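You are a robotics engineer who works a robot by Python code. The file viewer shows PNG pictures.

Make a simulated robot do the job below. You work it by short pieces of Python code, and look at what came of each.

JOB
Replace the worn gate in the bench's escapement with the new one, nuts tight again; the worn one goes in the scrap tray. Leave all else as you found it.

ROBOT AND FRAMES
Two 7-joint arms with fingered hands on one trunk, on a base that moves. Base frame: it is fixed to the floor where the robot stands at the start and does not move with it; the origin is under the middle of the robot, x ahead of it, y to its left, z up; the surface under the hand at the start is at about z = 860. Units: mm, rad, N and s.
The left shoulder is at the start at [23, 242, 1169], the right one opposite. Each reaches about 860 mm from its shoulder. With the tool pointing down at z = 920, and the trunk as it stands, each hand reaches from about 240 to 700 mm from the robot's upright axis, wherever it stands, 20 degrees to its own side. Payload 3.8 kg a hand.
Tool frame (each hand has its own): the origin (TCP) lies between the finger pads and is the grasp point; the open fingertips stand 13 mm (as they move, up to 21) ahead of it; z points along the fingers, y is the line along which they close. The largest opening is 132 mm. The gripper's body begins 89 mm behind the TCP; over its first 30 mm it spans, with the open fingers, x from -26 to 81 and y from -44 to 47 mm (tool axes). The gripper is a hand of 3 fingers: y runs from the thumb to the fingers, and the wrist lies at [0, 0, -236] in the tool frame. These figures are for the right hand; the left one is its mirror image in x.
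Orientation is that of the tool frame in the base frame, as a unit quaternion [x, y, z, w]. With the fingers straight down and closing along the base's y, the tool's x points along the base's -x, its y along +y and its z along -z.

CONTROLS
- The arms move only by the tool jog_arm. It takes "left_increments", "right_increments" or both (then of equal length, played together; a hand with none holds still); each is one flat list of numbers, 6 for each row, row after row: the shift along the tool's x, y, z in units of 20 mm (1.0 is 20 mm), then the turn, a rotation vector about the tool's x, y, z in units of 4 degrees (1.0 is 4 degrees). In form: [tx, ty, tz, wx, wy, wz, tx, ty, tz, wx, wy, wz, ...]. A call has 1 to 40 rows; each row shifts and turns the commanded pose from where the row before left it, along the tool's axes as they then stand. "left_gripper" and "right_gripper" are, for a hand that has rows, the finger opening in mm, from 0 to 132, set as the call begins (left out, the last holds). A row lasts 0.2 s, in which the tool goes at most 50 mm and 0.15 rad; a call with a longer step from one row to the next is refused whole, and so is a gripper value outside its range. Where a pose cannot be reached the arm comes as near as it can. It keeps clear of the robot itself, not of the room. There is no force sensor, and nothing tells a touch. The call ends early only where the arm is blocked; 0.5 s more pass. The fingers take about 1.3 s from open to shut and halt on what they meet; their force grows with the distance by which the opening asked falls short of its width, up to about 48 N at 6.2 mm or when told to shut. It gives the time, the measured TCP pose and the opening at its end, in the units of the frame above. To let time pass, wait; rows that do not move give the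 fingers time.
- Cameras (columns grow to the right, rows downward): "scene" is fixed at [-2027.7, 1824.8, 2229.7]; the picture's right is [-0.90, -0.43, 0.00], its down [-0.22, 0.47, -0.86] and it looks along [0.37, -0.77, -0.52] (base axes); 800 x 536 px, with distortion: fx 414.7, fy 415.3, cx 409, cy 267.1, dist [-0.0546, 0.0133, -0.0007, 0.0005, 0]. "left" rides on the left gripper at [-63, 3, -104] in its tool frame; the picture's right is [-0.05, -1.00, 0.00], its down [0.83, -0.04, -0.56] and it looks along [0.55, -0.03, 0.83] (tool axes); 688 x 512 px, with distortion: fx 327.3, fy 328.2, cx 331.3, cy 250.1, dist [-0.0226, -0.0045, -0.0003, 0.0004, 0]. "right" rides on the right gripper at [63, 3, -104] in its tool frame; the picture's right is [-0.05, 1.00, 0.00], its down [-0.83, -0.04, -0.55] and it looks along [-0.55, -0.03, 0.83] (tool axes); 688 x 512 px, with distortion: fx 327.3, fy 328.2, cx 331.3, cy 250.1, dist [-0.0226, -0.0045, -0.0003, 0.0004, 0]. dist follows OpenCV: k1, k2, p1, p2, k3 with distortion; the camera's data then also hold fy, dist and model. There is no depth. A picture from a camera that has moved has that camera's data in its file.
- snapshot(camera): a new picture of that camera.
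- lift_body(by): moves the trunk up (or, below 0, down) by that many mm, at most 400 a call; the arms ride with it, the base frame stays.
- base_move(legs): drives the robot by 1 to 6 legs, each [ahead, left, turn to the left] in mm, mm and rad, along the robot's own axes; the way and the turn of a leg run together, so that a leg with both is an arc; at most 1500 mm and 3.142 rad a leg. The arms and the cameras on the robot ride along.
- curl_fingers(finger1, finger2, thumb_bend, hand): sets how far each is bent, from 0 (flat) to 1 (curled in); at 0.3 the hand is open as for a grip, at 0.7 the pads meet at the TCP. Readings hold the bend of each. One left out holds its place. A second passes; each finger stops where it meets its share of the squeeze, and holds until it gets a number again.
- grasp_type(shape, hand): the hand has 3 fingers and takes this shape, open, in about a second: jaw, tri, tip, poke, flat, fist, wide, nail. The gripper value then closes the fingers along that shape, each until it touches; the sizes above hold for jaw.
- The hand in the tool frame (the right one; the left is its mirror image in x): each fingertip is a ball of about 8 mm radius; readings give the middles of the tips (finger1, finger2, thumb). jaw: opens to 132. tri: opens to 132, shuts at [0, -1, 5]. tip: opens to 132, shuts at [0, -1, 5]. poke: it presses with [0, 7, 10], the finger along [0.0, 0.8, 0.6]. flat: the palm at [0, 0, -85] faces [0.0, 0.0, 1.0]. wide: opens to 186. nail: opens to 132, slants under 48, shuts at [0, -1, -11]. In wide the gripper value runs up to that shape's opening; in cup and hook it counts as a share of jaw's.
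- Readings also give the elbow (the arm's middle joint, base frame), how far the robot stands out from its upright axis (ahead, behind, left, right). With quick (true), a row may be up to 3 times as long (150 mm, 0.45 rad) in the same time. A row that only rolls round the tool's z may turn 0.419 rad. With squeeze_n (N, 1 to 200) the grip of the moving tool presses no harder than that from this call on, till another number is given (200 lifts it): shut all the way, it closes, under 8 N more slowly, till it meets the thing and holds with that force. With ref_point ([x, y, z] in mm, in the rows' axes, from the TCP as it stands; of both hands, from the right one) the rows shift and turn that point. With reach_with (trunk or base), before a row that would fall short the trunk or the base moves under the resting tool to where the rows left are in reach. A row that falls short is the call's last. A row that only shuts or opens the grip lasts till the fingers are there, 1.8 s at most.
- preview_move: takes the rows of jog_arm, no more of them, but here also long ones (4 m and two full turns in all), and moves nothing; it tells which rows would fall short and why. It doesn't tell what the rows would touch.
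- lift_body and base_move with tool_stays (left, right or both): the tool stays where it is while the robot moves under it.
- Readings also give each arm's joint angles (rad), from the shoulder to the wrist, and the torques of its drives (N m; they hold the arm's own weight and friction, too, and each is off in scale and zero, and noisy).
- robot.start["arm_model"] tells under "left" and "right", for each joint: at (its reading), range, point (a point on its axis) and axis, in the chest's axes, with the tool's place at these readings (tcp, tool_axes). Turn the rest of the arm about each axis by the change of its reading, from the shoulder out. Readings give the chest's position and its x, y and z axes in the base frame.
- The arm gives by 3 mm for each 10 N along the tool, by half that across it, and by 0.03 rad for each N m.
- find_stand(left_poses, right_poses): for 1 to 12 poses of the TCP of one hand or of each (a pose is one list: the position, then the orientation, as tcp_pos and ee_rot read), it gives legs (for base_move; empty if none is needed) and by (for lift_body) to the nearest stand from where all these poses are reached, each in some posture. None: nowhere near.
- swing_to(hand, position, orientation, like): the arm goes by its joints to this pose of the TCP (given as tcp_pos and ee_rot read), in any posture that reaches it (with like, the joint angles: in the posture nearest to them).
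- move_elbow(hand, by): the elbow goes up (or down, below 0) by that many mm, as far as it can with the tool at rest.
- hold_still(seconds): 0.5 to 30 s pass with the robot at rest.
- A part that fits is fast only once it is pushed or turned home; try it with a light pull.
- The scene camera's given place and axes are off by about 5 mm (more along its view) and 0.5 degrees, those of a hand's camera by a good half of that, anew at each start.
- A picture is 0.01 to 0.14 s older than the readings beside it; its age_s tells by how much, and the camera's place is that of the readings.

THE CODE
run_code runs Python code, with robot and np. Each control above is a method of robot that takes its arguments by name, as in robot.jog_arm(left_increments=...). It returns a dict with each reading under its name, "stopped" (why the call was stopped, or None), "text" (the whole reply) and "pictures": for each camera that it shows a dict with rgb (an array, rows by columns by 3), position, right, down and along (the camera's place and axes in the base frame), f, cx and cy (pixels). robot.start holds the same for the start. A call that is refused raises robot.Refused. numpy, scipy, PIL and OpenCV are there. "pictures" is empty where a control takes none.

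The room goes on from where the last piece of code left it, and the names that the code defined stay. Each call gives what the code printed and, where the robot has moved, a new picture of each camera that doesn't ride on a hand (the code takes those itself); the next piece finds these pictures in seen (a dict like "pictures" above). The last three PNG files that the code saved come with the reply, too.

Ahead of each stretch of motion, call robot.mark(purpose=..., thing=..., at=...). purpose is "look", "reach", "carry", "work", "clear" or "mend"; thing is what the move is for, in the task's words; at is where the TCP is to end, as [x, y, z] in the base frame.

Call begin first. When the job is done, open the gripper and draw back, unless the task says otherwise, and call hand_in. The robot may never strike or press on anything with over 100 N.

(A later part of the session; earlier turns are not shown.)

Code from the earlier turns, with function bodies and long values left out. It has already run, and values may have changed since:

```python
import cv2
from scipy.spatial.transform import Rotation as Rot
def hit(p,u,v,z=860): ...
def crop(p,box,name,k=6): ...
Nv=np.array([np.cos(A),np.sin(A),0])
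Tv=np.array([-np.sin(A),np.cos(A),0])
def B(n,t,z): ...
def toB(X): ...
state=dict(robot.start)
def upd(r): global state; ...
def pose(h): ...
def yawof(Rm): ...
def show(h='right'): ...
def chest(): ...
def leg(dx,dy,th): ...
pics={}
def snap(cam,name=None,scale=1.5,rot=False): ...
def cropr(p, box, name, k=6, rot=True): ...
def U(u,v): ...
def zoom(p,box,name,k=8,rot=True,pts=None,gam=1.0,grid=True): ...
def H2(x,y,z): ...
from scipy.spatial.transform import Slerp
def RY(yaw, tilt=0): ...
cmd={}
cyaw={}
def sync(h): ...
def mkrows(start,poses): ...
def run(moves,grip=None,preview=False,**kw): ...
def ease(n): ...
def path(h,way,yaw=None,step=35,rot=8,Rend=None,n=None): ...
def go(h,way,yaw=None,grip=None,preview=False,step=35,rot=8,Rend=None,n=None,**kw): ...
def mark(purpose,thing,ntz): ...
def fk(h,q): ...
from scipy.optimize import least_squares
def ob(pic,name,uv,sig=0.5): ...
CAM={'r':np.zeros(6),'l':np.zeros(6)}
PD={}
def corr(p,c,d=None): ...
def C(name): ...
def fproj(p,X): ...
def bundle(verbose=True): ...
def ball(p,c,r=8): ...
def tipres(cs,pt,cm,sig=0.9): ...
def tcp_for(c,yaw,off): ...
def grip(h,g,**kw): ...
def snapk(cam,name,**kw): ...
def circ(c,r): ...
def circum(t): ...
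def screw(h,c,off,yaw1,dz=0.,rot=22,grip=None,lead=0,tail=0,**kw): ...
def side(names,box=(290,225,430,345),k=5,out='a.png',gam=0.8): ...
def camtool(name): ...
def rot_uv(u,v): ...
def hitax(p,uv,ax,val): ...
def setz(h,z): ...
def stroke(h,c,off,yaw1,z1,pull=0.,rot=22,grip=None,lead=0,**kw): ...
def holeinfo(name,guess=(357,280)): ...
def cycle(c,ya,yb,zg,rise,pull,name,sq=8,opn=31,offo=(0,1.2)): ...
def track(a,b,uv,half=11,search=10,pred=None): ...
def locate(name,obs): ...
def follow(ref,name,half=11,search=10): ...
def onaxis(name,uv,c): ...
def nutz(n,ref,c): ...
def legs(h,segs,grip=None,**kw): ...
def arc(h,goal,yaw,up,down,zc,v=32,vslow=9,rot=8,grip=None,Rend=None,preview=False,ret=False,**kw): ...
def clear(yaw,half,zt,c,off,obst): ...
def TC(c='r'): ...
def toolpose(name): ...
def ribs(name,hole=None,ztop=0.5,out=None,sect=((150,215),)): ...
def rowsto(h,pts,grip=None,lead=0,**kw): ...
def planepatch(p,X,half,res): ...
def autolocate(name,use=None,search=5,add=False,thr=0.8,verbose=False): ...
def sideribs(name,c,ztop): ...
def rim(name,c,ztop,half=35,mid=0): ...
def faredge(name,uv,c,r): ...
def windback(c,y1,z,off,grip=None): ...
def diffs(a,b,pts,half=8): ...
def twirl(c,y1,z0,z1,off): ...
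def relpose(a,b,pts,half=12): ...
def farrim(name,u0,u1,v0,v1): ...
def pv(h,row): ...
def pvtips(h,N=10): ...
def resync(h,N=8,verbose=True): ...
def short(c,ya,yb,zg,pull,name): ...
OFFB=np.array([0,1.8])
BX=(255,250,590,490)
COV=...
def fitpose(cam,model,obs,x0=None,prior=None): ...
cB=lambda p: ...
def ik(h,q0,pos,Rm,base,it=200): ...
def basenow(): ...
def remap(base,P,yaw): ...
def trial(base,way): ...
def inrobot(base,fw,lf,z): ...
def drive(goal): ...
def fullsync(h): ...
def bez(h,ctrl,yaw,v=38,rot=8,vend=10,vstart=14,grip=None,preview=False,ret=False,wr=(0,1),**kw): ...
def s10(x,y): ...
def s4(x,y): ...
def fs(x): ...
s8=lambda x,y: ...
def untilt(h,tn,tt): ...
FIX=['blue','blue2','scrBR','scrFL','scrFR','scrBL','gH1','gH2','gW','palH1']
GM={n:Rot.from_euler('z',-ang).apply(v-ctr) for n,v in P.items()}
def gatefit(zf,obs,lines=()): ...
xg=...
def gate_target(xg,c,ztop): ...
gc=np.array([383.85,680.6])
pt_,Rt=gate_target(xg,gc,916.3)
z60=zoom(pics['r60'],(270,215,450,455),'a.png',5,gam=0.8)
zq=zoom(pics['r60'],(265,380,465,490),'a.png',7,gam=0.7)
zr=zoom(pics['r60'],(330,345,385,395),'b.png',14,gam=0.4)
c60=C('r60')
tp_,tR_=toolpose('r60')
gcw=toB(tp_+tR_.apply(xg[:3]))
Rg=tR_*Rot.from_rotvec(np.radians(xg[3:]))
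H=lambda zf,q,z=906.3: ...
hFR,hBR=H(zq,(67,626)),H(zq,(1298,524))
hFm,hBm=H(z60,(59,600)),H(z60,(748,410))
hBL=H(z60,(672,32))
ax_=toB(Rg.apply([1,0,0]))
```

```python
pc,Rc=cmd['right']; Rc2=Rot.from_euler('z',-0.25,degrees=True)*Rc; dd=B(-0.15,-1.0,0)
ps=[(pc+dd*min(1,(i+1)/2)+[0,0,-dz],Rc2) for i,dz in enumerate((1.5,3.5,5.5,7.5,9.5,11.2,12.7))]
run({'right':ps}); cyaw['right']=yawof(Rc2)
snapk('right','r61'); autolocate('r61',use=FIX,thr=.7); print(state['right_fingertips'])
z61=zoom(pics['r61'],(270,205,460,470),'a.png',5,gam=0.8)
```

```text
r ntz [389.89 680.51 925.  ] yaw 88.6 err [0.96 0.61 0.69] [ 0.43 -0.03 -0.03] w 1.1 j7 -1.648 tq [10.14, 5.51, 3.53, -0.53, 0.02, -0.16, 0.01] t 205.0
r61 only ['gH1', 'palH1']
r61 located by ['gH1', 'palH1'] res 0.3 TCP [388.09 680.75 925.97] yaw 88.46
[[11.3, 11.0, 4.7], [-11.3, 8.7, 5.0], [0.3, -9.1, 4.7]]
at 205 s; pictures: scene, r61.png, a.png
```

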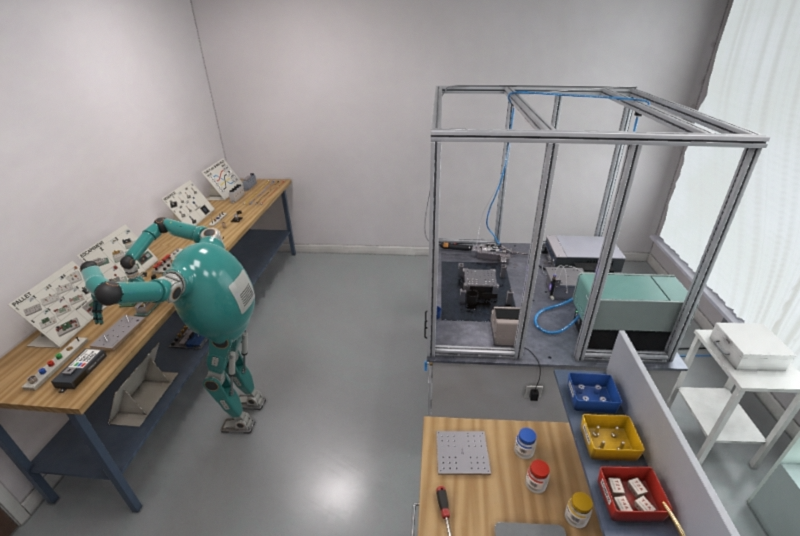

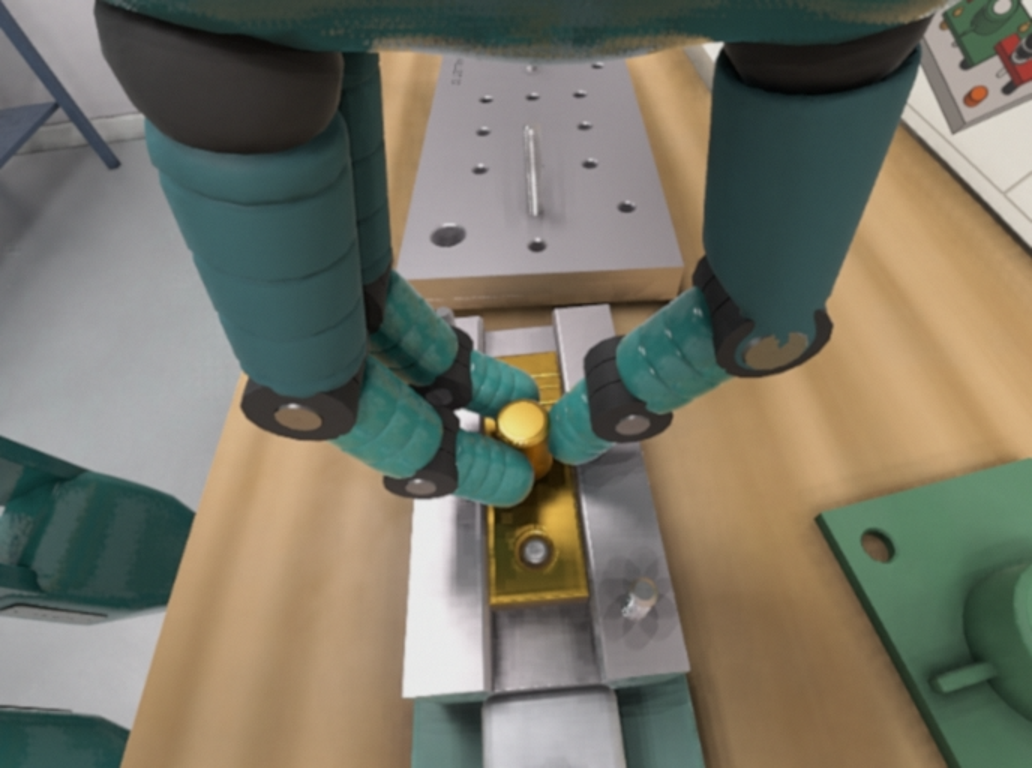

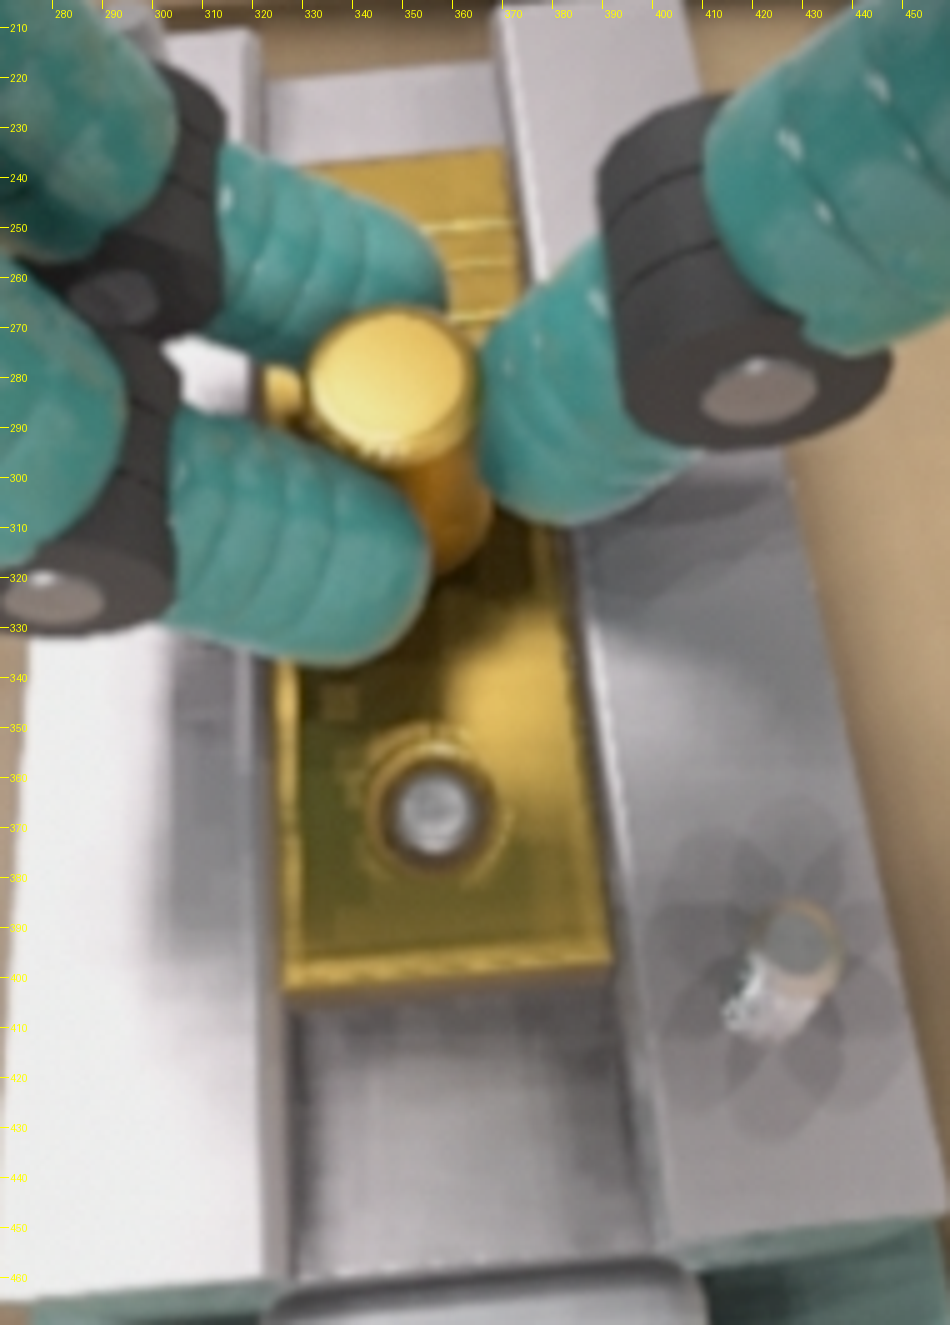

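```python
mark('clear','new gate',(388,681,950))
grip('right',25); snapk('right','r62'); autolocate('r62',use=FIX,thr=.7); resync('right')
c62=C('r62'); z62=zoom(pics['r62'],(290,205,460,470),'a.png',5,gam=0.8)
zb=zoom(pics['r45'],BX,'b.png',4,gam=0.55)
```

```text
r ntz [389.76 680.45 925.  ] yaw 88.6 err [0.83 0.55 0.69] [ 0.27  0.   -0.03] w 26.6 j7 -1.648 tq [10.35, 5.59, 3.92, -1.1, 0.05, 0.01, -0.02] t 206.1
r62 only ['gH1', 'palH1']
r62 located by ['gH1', 'palH1'] res 0.3 TCP [387.97 680.66 925.99] yaw 88.46
resync right [0.24 0.02 0.05]
at 206 s; pictures: scene, r62.png, a.png, b.png
```

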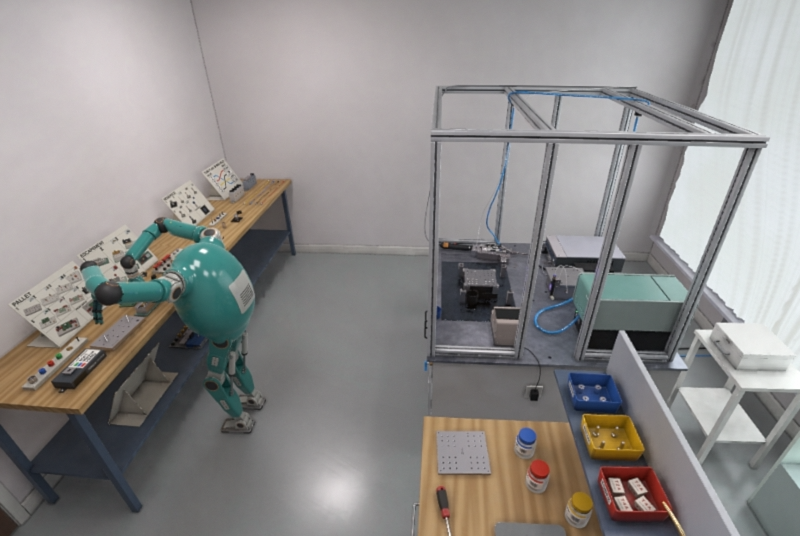

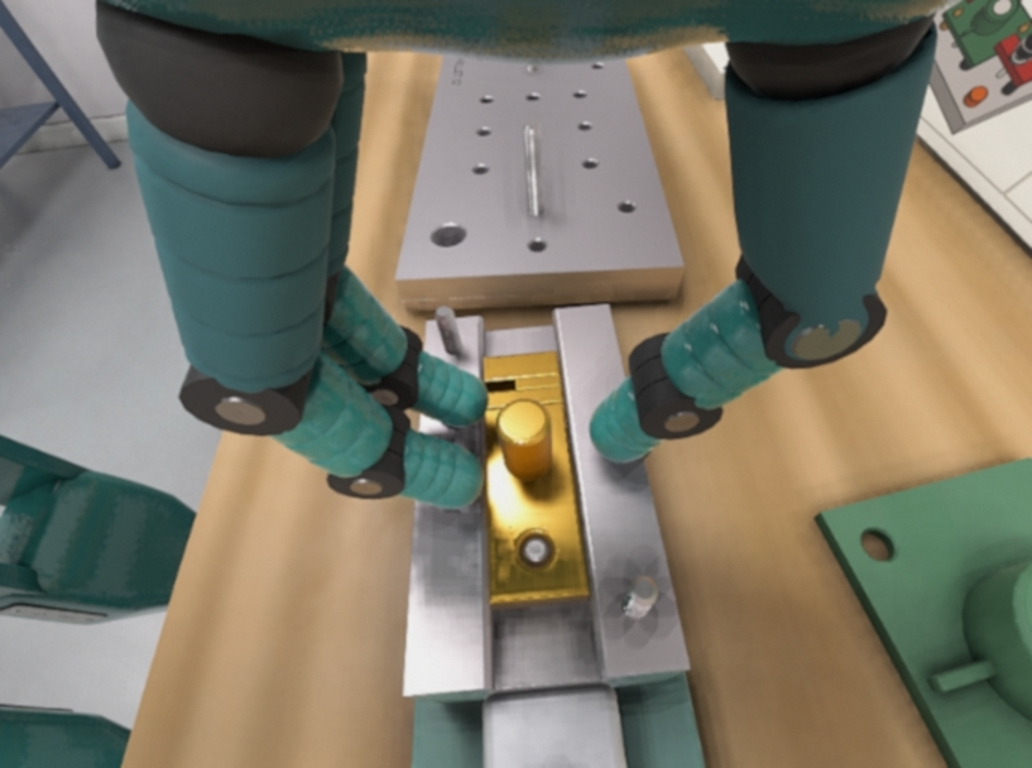

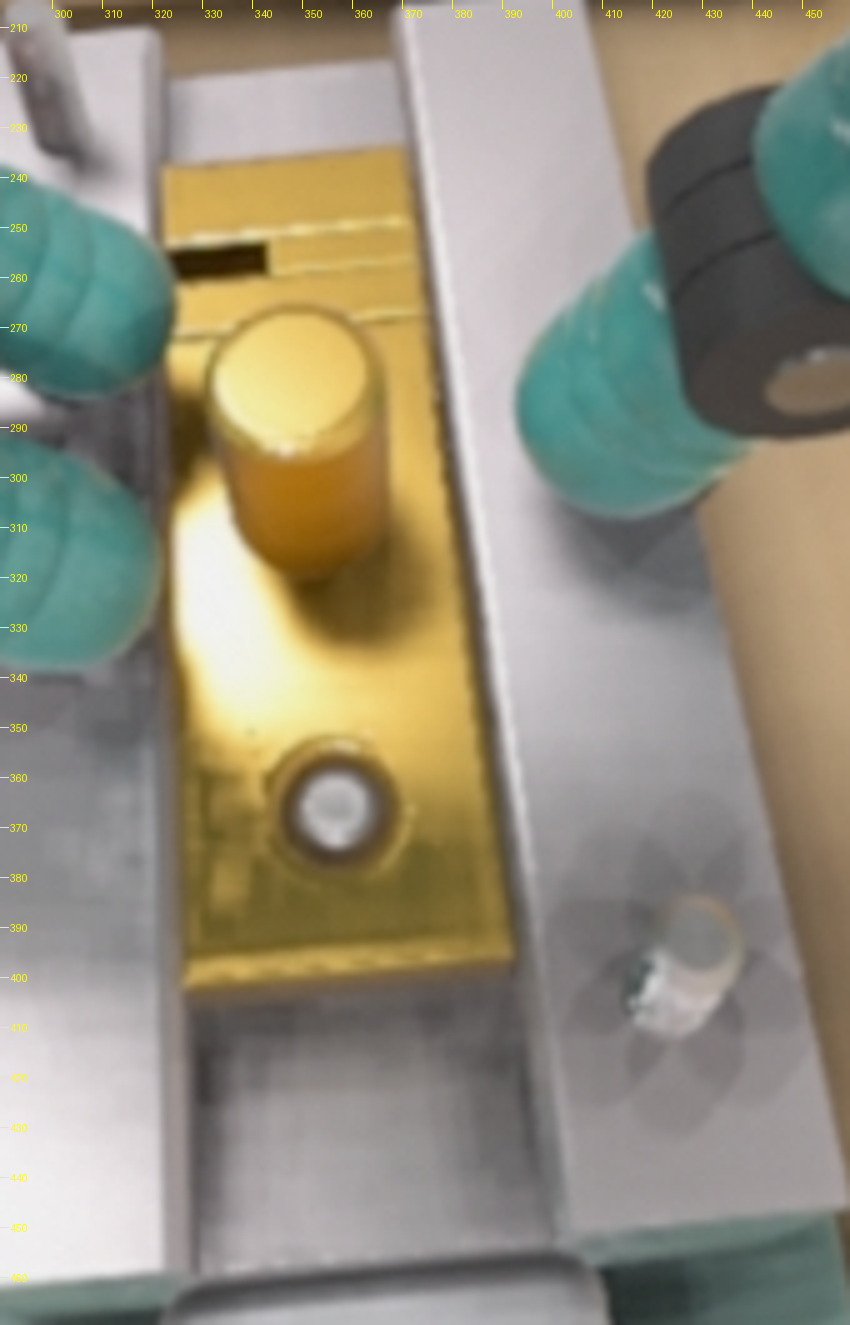

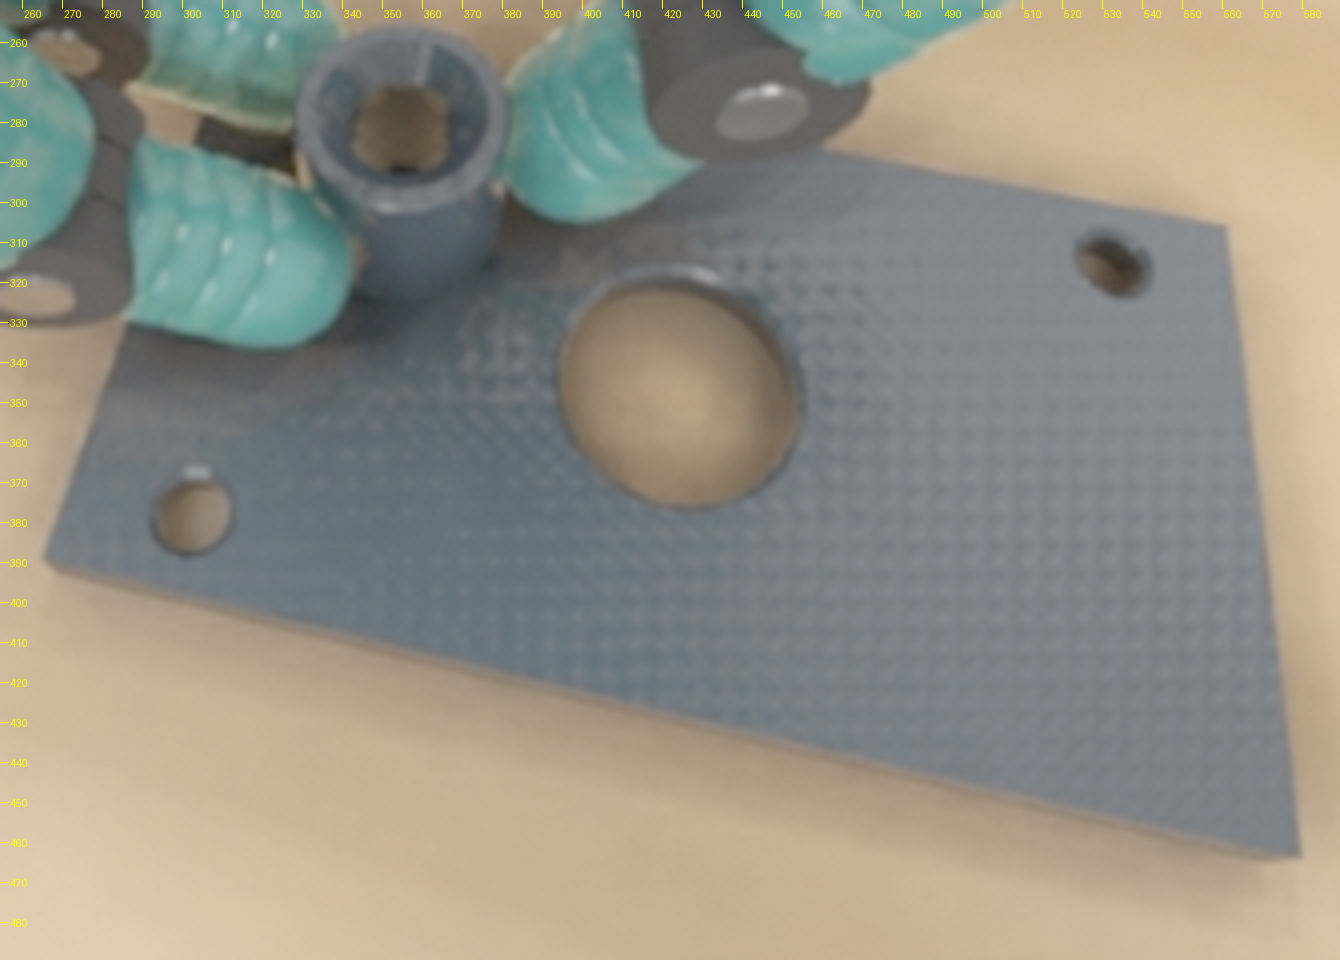

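```python
za=zoom(pics['r50'],(285,150,395,240),'a.png',11,gam=0.7); zb=zoom(pics['r58'],(555,250,688,400),'b.png',8,gam=0.7)
```

```text
at 206 s; pictures: a.png, b.png
```

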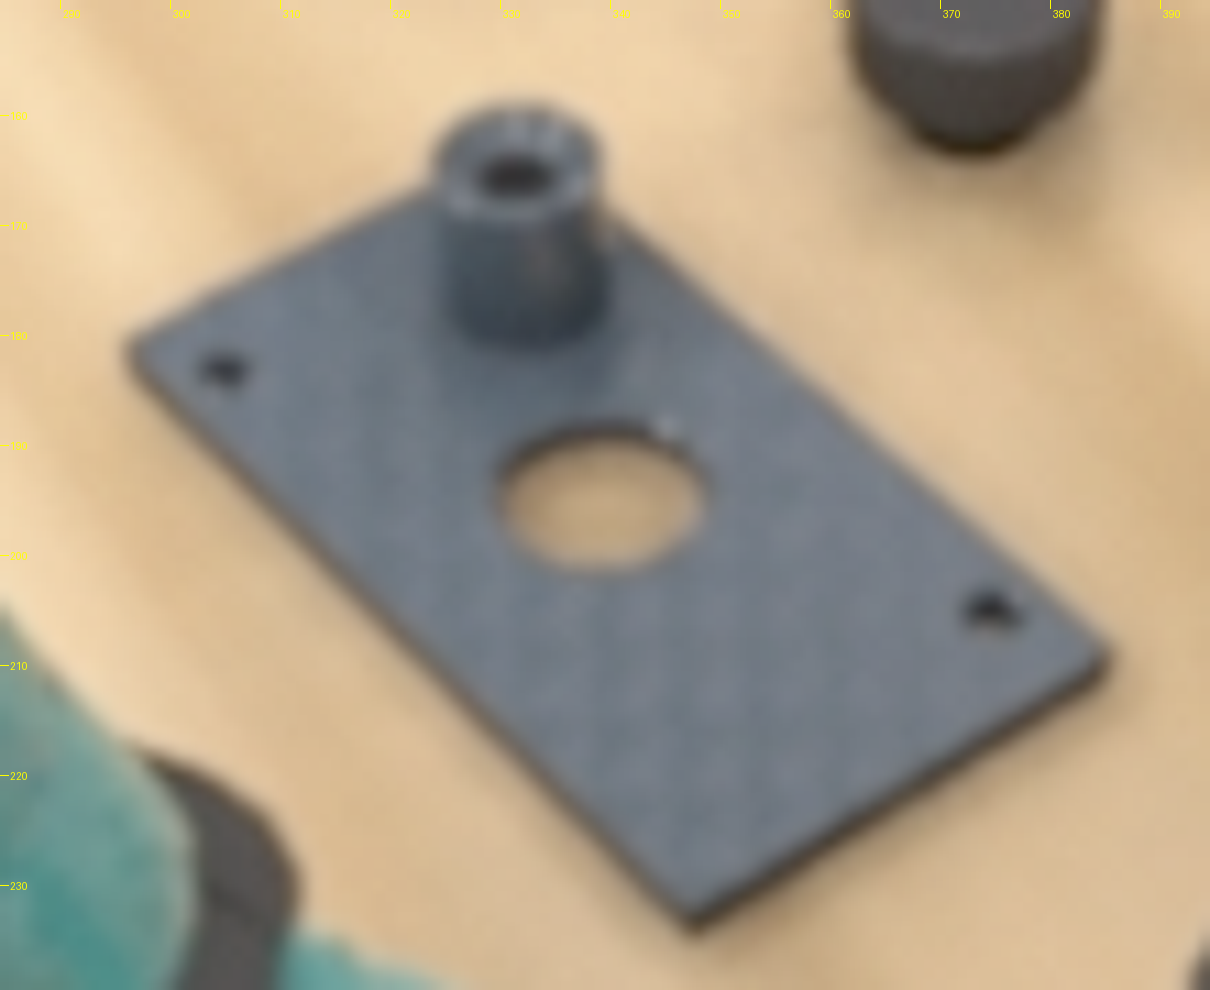

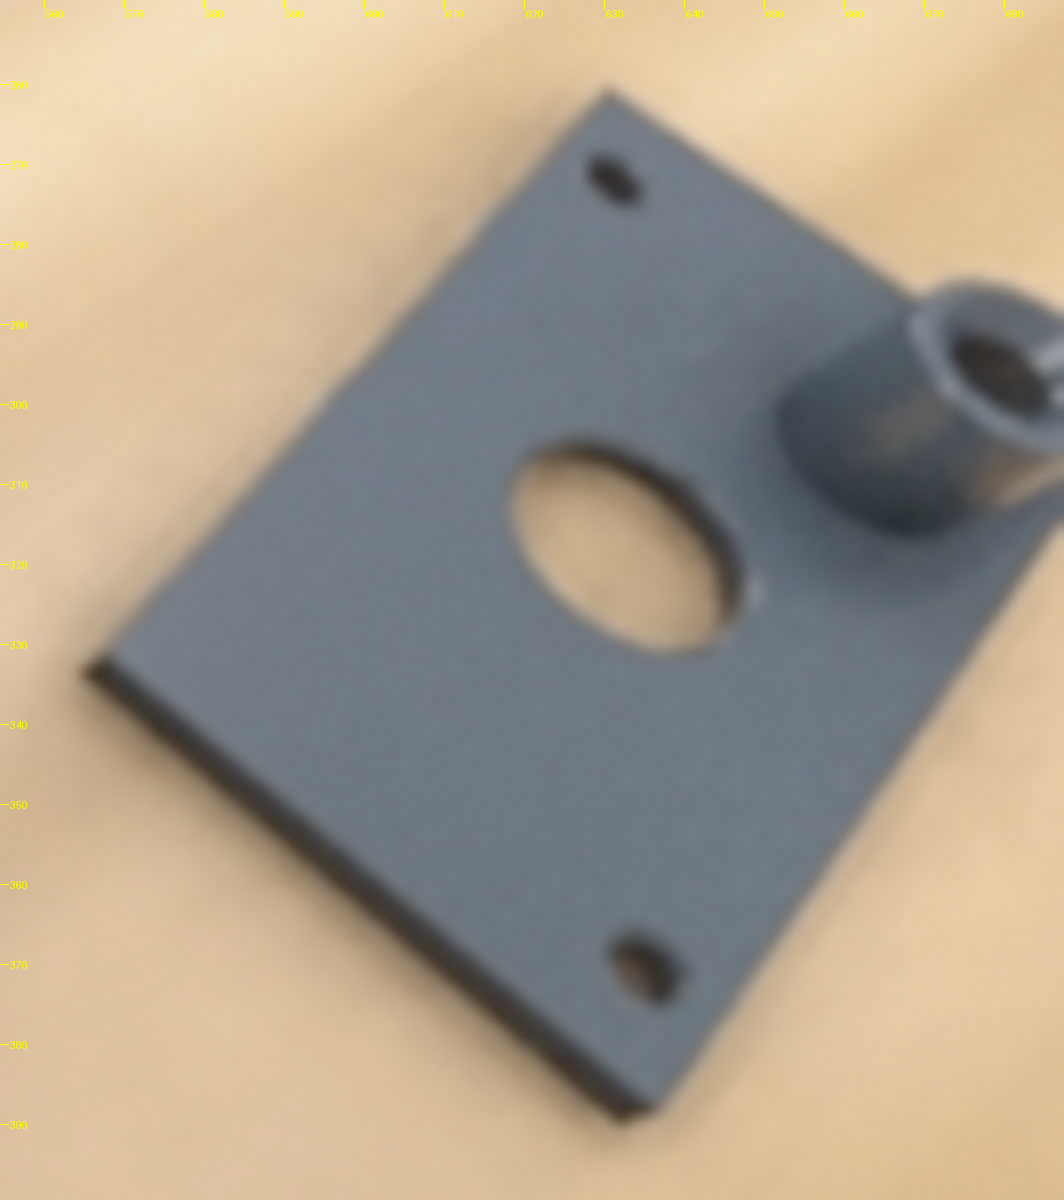

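```python
flat=lambda x: np.array([(x[2]+46.7)/.7,x[3]/.1,x[4]/.1])
o50={n:za(*q) for n,q in dict(boss=(518,160),FL=(122,345),FR=(692,915),BR=(1115,650),hL=(226,371),hR=(991,611),hP=(602,497)).items()}
o58={n:zb(*q) for n,q in dict(boss=(1003,365),FL=(610,88),FR=(102,651),BR=(661,1106),hL=(614,180),hR=(646,968),hP=(630,546)).items()}
res=[fitpose(C(k),COV,o,x0=np.r_[-47,-280,-46,0,0,3],prior=flat) for k,o in(('r50',o50),('r58',o58))]
bs=np.mean([T(COV['boss']) for T,x in res],0); cy=np.mean([x[5] for T,x in res]); print([T(COV['boss']) for T,x in res],cy)
YC=20+cy; gb2=np.array([bs[0],bs[1],884.0])
mark('reach','cover',gb2)
arc('right',tcp_for(gb2+[0,0,22],YC,OFFB),YC,up=20,down=6,zc=985,vslow=11)
snapk('right','r63'); resync('right'); zb=zoom(pics['r63'],BX,'b.png',4,gam=0.55)
```

```text
fit [ -50.61 -279.56  -47.24   -0.01   -0.02    7.66] +- [0.35 0.58 0.6  0.1  0.1  0.25] maxres 0.91
fit [ -47.08 -280.33  -47.93   -0.03   -0.05    7.66] +- [0.15 0.52 0.5  0.1  0.1  0.14] maxres 1.40
[array([344.81, 431.28, 884.62]), array([348.35, 430.51, 883.93])] 7.663903245092374
rows 13
r ntz [346.07 431.05 907.4 ] yaw 27.8 err [-1.35  1.75  1.4 ] [0.34 0.14 0.1 ] w 26.5 j7 -0.892 tq [7.07, 2.63, 3.34, -0.5, -0.03, -0.05, -0.03] t 209.2
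resync right [-0.4   0.54 -0.13]
at 209 s; pictures: scene, r63.png, b.png
```

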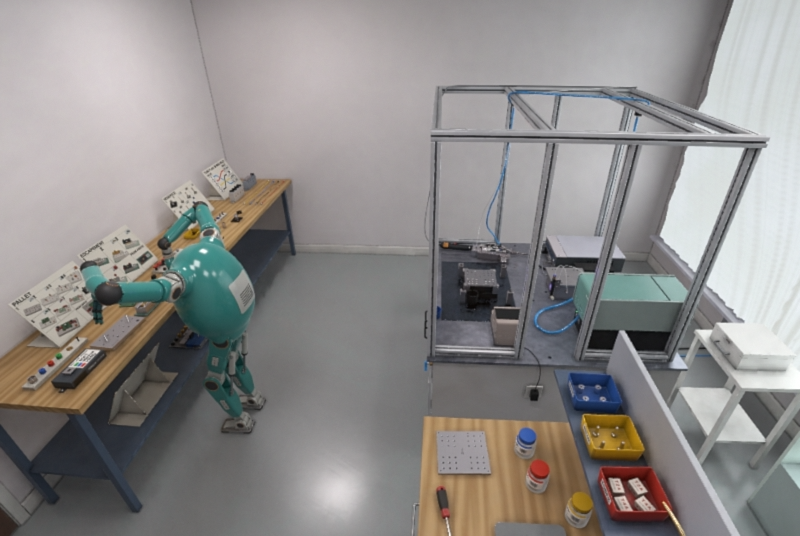

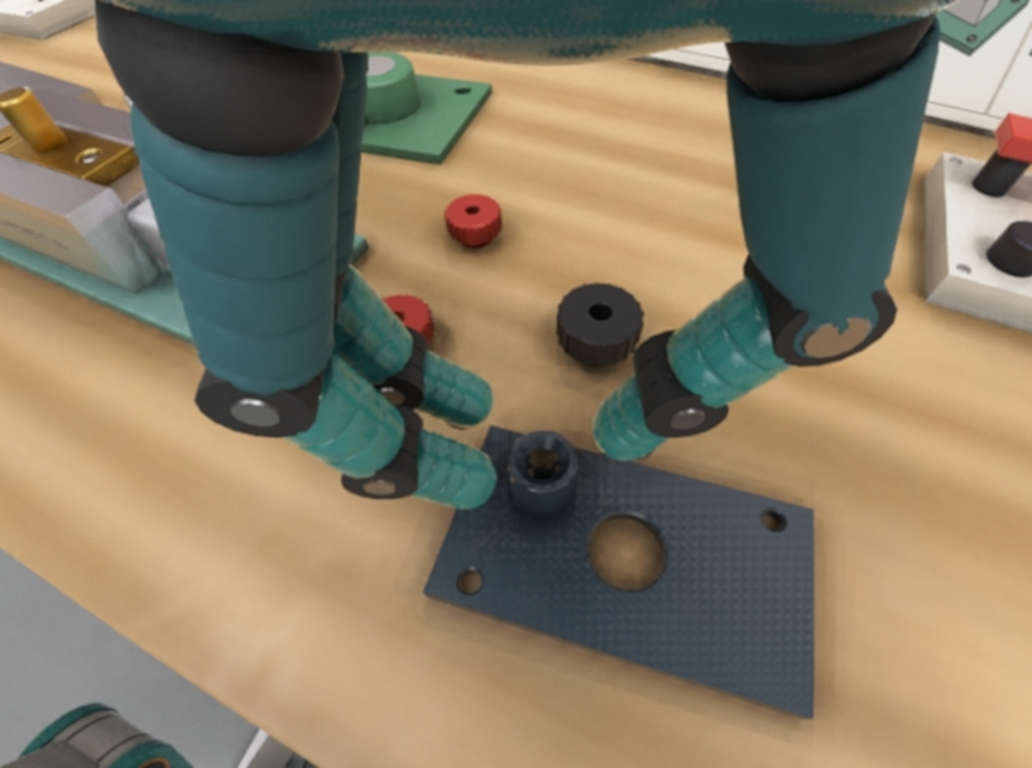

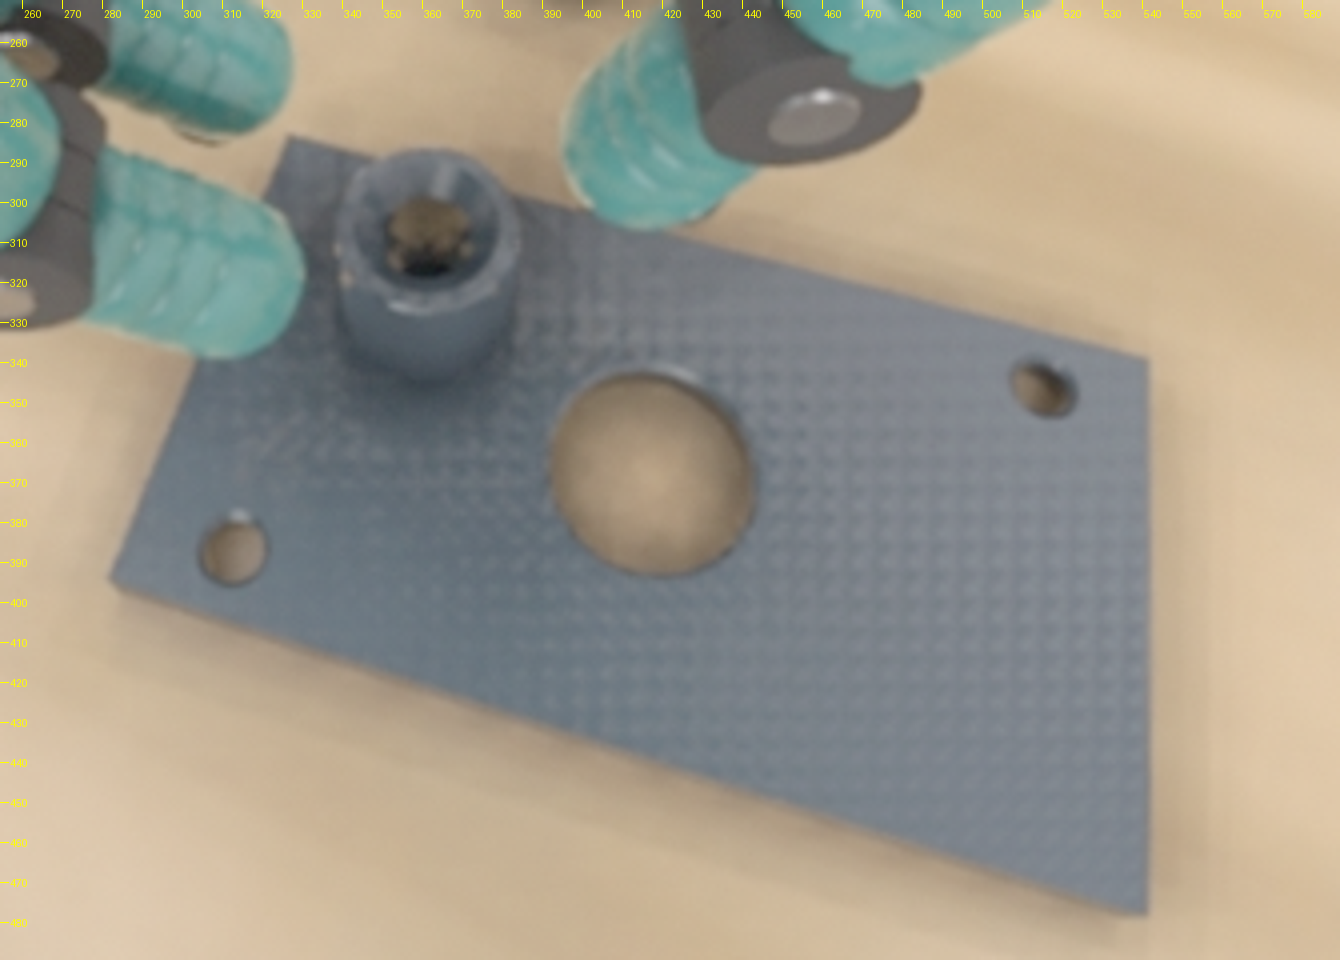

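```python
def covertool(name,zf,q,x0):
    """cover pose in the tool frame: returns (R,p) with tool_point = R*(base coords of seated model)+p"""
    T,x=fitpose(C(name),COV,{n:zf(*v) for n,v in q.items()},x0=x0); tp_,tR_=toolpose(name)
    Ms=np.array([B(*COV[n]) for n in COV]); Ts=np.array([tR_.inv().apply(B(*T(COV[n]))-tp_) for n in COV])
    Rr,_=Rot.align_vectors(Ts-Ts.mean(0),Ms-Ms.mean(0)); p=Ts.mean(0)-Rr.apply(Ms.mean(0))
    print('boss in tool',Rr.apply(B(*COV['boss']))+p,'hand yaw when square %.2f'%yawof(Rr.inv()),'hand axis',toB(Rr.inv().apply([0,0,1]))); return Rr,p
Rr,pp=covertool('r63',zb,dict(boss=(429,229),FL=(108,578),FR=(1149,914),BR=(1149,359),hL=(234,546),hR=(1044,387),hP=(653,470)),np.r_[-47,-280,-47,0,0,7])
bt=Rr.apply(B(*COV['boss']))+pp
p0=toB(cmd['right'][0]); g_=p0+toB(RY(YC).apply([bt[0],bt[1]-1.8,bt[2]+1.3])); print(p0,g_)
go('right',[g_],yaw=YC,step=10)
grip('right',0,squeeze_n=14); snapk('right','r64'); print(state['right_fingertips'],circum(state['right_fingertips']))
```

```text
fit [ -48.79 -279.25  -47.67    0.61    0.31    7.74] +- [0.2  0.2  0.54 0.43 0.41 0.11] maxres 0.83
boss in tool [ 0.34 -0.16 21.95] hand yaw when square 20.07 hand axis [ 0. -0. -1.]
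[347.01 429.84 905.87] [347.62 427.95 882.62]
r ntz [348.76 428.85 883.1 ] yaw 27.8 err [1.14 0.9  0.48] [0.34 0.14 0.1 ] w 26.5 j7 -0.883 tq [6.75, 4.12, 3.15, -0.24, -0.03, 0.05, -0.05] t 210.2
r ntz [348.73 428.76 883.2 ] yaw 27.8 err [1.11 0.81 0.58] [0.34 0.02 0.1 ] w 12.9 j7 -0.883 tq [6.78, 3.75, 3.27, -0.09, -0.01, -0.02, 0.0] t 211.7
[[12.4, 10.8, 4.3], [-11.7, 12.6, 4.9], [0.0, -13.5, 2.3]] (array([-0.37,  2.  ]), np.float64(15.509213469344735))
at 212 s; pictures: scene, r64.png
```

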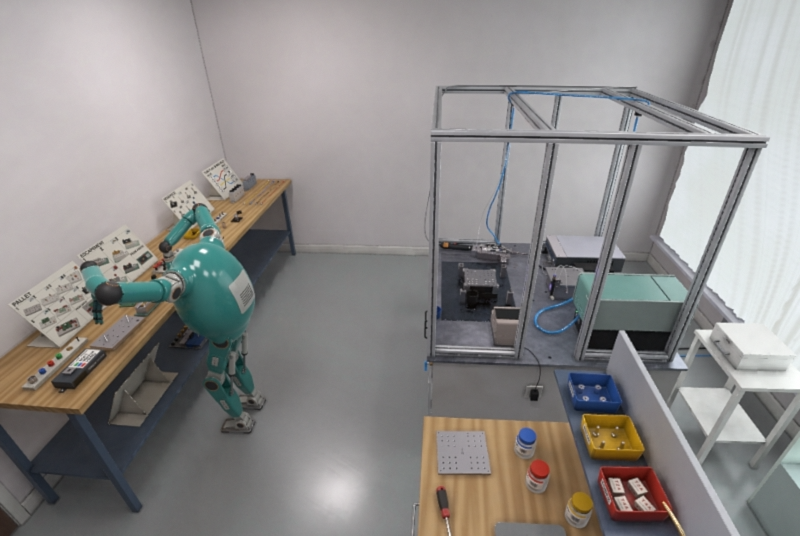

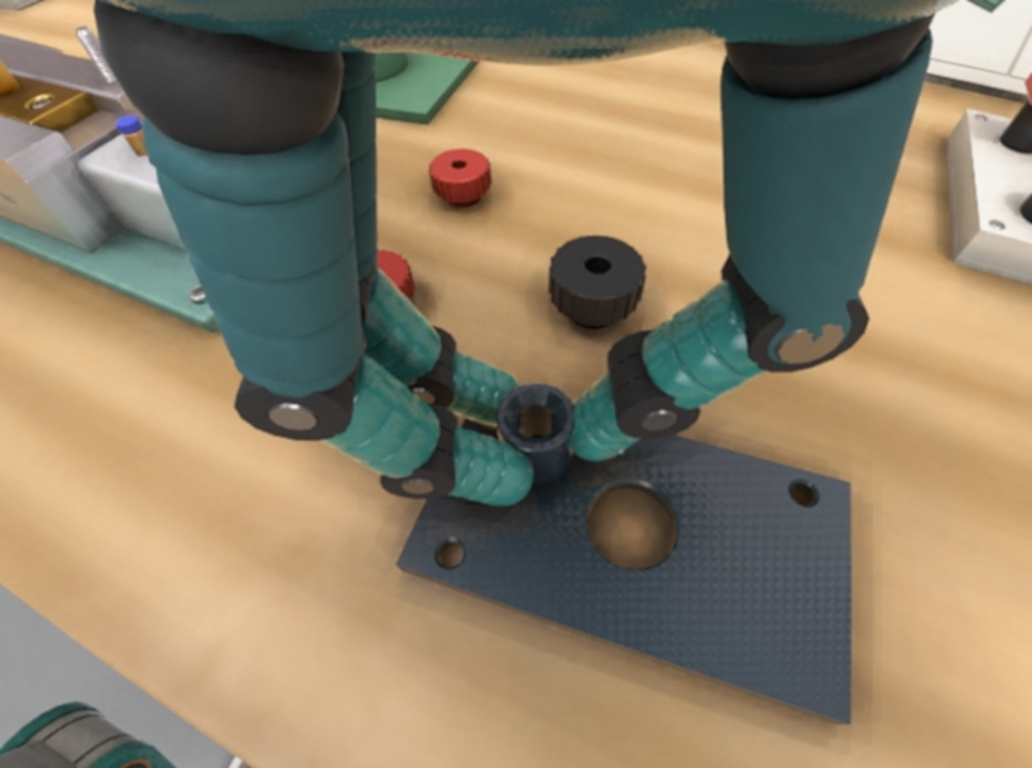

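```python
resync('right'); mark('carry','cover',(396,709,930.5))
hv=tcp_for((COV['boss'][0],COV['boss'][1],964),20,(0,2.0))
arc('right',hv,20,up=26,down=5,zc=1010,vslow=9,v=30)
snapk('right','r65'); autolocate('r65',use=FIX,thr=.7); resync('right'); print(state['right_fingertips']); zb=zoom(pics['r65'],BX,'b.png',4,gam=0.55)
```

```text
resync right [ 0.53 -0.14 -0.12]
rows 17
r ntz [397.11 709.74 965.  ] yaw 20.5 err [1.01 0.78 1.  ] [0.35 0.23 0.47] w 11.9 j7 -0.461 tq [10.71, 6.19, 4.0, -1.67, -0.04, -0.01, 0.03] t 215.7
r65 located by ['blue', 'blue2', 'scrFL', 'palH1'] res 0.5 TCP [396.89 710.99 966.9 ] yaw 20.41
resync right [-0.76 -0.07  0.75]
[[11.3, 10.4, 5.3], [-11.7, 12.6, 4.9], [0.0, -13.5, 2.3]]
at 216 s; pictures: scene, r65.png, b.png
```

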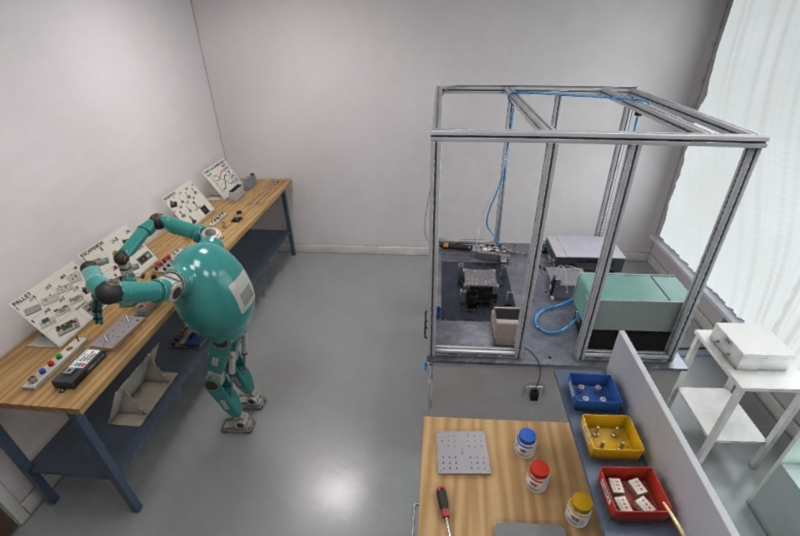

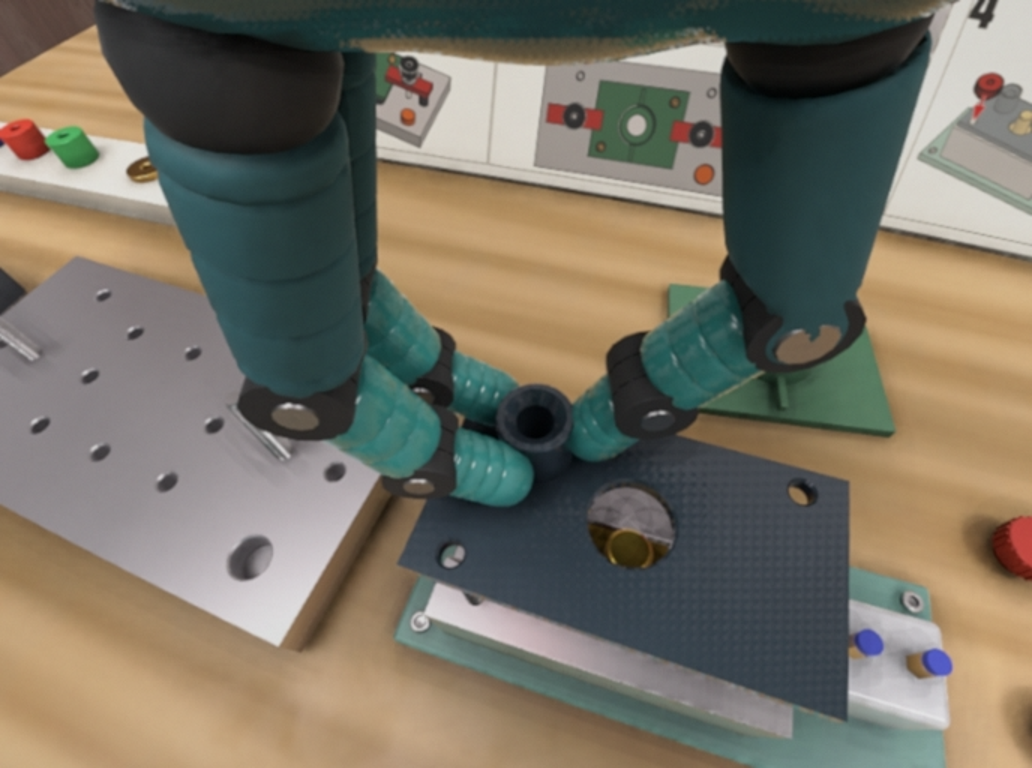

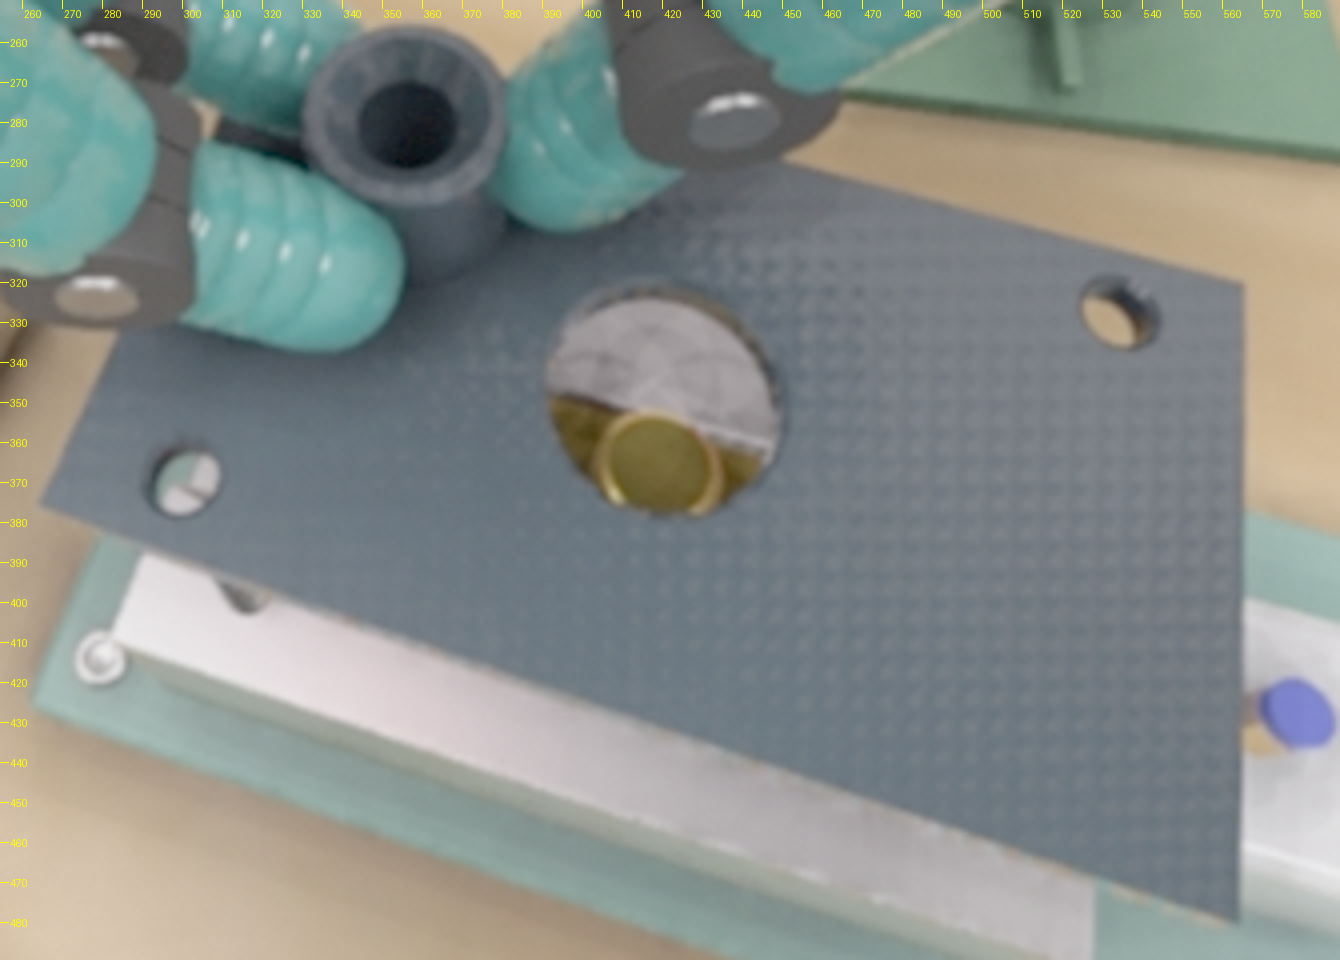

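```python
# tie r41 (cover seated) and r65 together with many tracked background patches
def tie(a,b,pts,half=10):
    pa=C(a); X=[];Q=[]
    for n,(u,v,z) in pts.items():
        uv=U(u,v); x=hit(pa,*uv,z); pb=C(b); r=cv2.matchTemplate(planepatch(pb,x,half+4,.125),planepatch(pa,x,half,.125),cv2.TM_CCOEFF_NORMED); _,mx,_,loc=cv2.minMaxLoc(r)
        s_=np.array(loc)*.125-4
        if mx>.8 and np.abs(s_).max()<3.8: X.append(x);Q.append(fproj(pb,x+s_[0]*Nv+s_[1]*Tv)[0])
        else: print('drop',n,round(mx,2),end='; ')
    X=np.array(X);Q=np.array(Q)
    f=lambda d: np.r_[((fproj(corr(pics[b],CAM[b[0]],d),X)-Q)/.3).ravel(),d/[1.,1.,1.,.2,.2,.2]]
    sol=least_squares(f,np.zeros(6),loss='soft_l1'); PD[b]=sol.x; tp_,tR_=toolpose(b); print(len(X),'res',np.round(np.abs(sol.fun[:-6]).reshape(-1,2).max(1)*.3,1),'TCP',toB(tp_),'yaw %.2f'%yawof(tR_))
P41=dict(scrFL=(397,605,869.5),scrBR=(973,578,869.5),blue=(942,622,907.4),pal1=(105,443,880.6),pal2=(197,530,880.6),pal3=(32,410,880.6),pal4=(145,303,880.6),pal5=(82,283,880.6),grn=(934,390,864),grnBL=(683,240,864),houFR=(856,738,906.3))
tie('r41','r65',P41,6)
q65=dict(boss=(405,116),FL=(38,503),FR=(1240,922),BR=(1245,282),hL=(182,478),hR=(1119,312),hP=(665,398))
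Rr,pp=covertool('r65',zb,q65,np.r_[0,0,33,0,0,0])
def covworld(name):
    tp_,tR_=toolpose(name); W=lambda n,dz=0: toB(tp_+tR_.apply(Rr.apply(B(*(COV[n]+[0,0,dz])))+pp))
    for n in('hL','hR'): print(n,'bottom',W(n,-5),'off',W(n,-5)[:2]-STUD[n])
    return W
STUD={'hL':np.array([361.4,722.6]),'hR':np.array([406.3,638.6])}
W=covworld('r65'); print(W('hP'),'post seen',toB(hit(C('r65'),*zb(659,468),926.8)),'stud foot',toB(hit(C('r65'),*zb(246,585),906.3)))
```

```text
drop scrBR 0.64; drop houFR 0.61; 9 res [0.4 0.  0.2 1.5 0.1 0.1 0.1 0.1 0.1] TCP [396.78 711.09 965.49] yaw 20.36
fit [ 1.02  2.53 34.49 -0.37 -1.49 -1.2 ] +- [0.2  0.16 0.41 0.34 0.35 0.1 ] maxres 0.99
boss in tool [-0.48  2.26 -0.85] hand yaw when square 21.57 hand axis [-0.03  0.01 -1.  ]
hL bottom [363.59 725.99 941.22] off [2.19 3.39]
hR bottom [406.56 640.6  942.92] off [0.26 2.  ]
[383.88 683.08 947.04] post seen [383.93 680.52 926.8 ] stud foot [362.09 723.34 906.3 ]
at 216 s; pictures: none, as the robot has not moved
```

```python
def cover_cmd(name,dz,gain=1.):
    tp_,tR_=toolpose(name); Rd=Rr.inv(); pd=-Rd.apply(pp)+B(-0.2,-0.1,dz); pc,Rc=cmd['right']
    return pc+(pd-tp_), Rot.from_rotvec(gain*(Rd*tR_.inv()).as_rotvec())*Rc
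def glide(h,p1,R1,us,uz=None):
    p0,R0_=cmd[h]; sl=Slerp([0,1],Rot.concatenate([R0_,R1])); uz=us if uz is None else uz
    ps=[(np.r_[(p0+(p1-p0)*u)[:2],p0[2]+(p1[2]-p0[2])*w],sl(u)) for u,w in zip(us,uz)]; r=run({h:ps}); cyaw[h]+= (yawof(R1)-cyaw[h]+180)%360-180; return r
p1,R1=cover_cmd('r65',21.5); print(toB(p1),yawof(R1))
glide('right',p1,R1,[.35,.75,1,1],[.25,.55,.85,1])
snapk('right','r66'); tie('r41','r66',P41,6); zb=zoom(pics['r66'],BX,'b.png',4,gam=0.55); W=covworld('r66')
```

```text
[394.15 706.27 951.73] 21.212561487009005
r ntz [393.18 707.81 952.6 ] yaw 21.3 err [-0.98  1.54  0.87] [-0.13 -0.12  0.14] w 11.9 j7 -0.489 tq [10.4, 5.19, 3.85, -1.87, -0.03, 0.02, 0.04] t 216.9
drop scrBR 0.76; 10 res [0.6 0.4 0.1 1.  0.2 0.1 0.1 0.1 0.1 9.6] TCP [394.51 707.81 952.02] yaw 21.45
hL bottom [360.53 722.07 928.46] off [-0.87 -0.53]
hR bottom [405.15 637.52 929.24] off [-1.15 -1.08]
at 217 s; pictures: scene, r66.png, b.png
```

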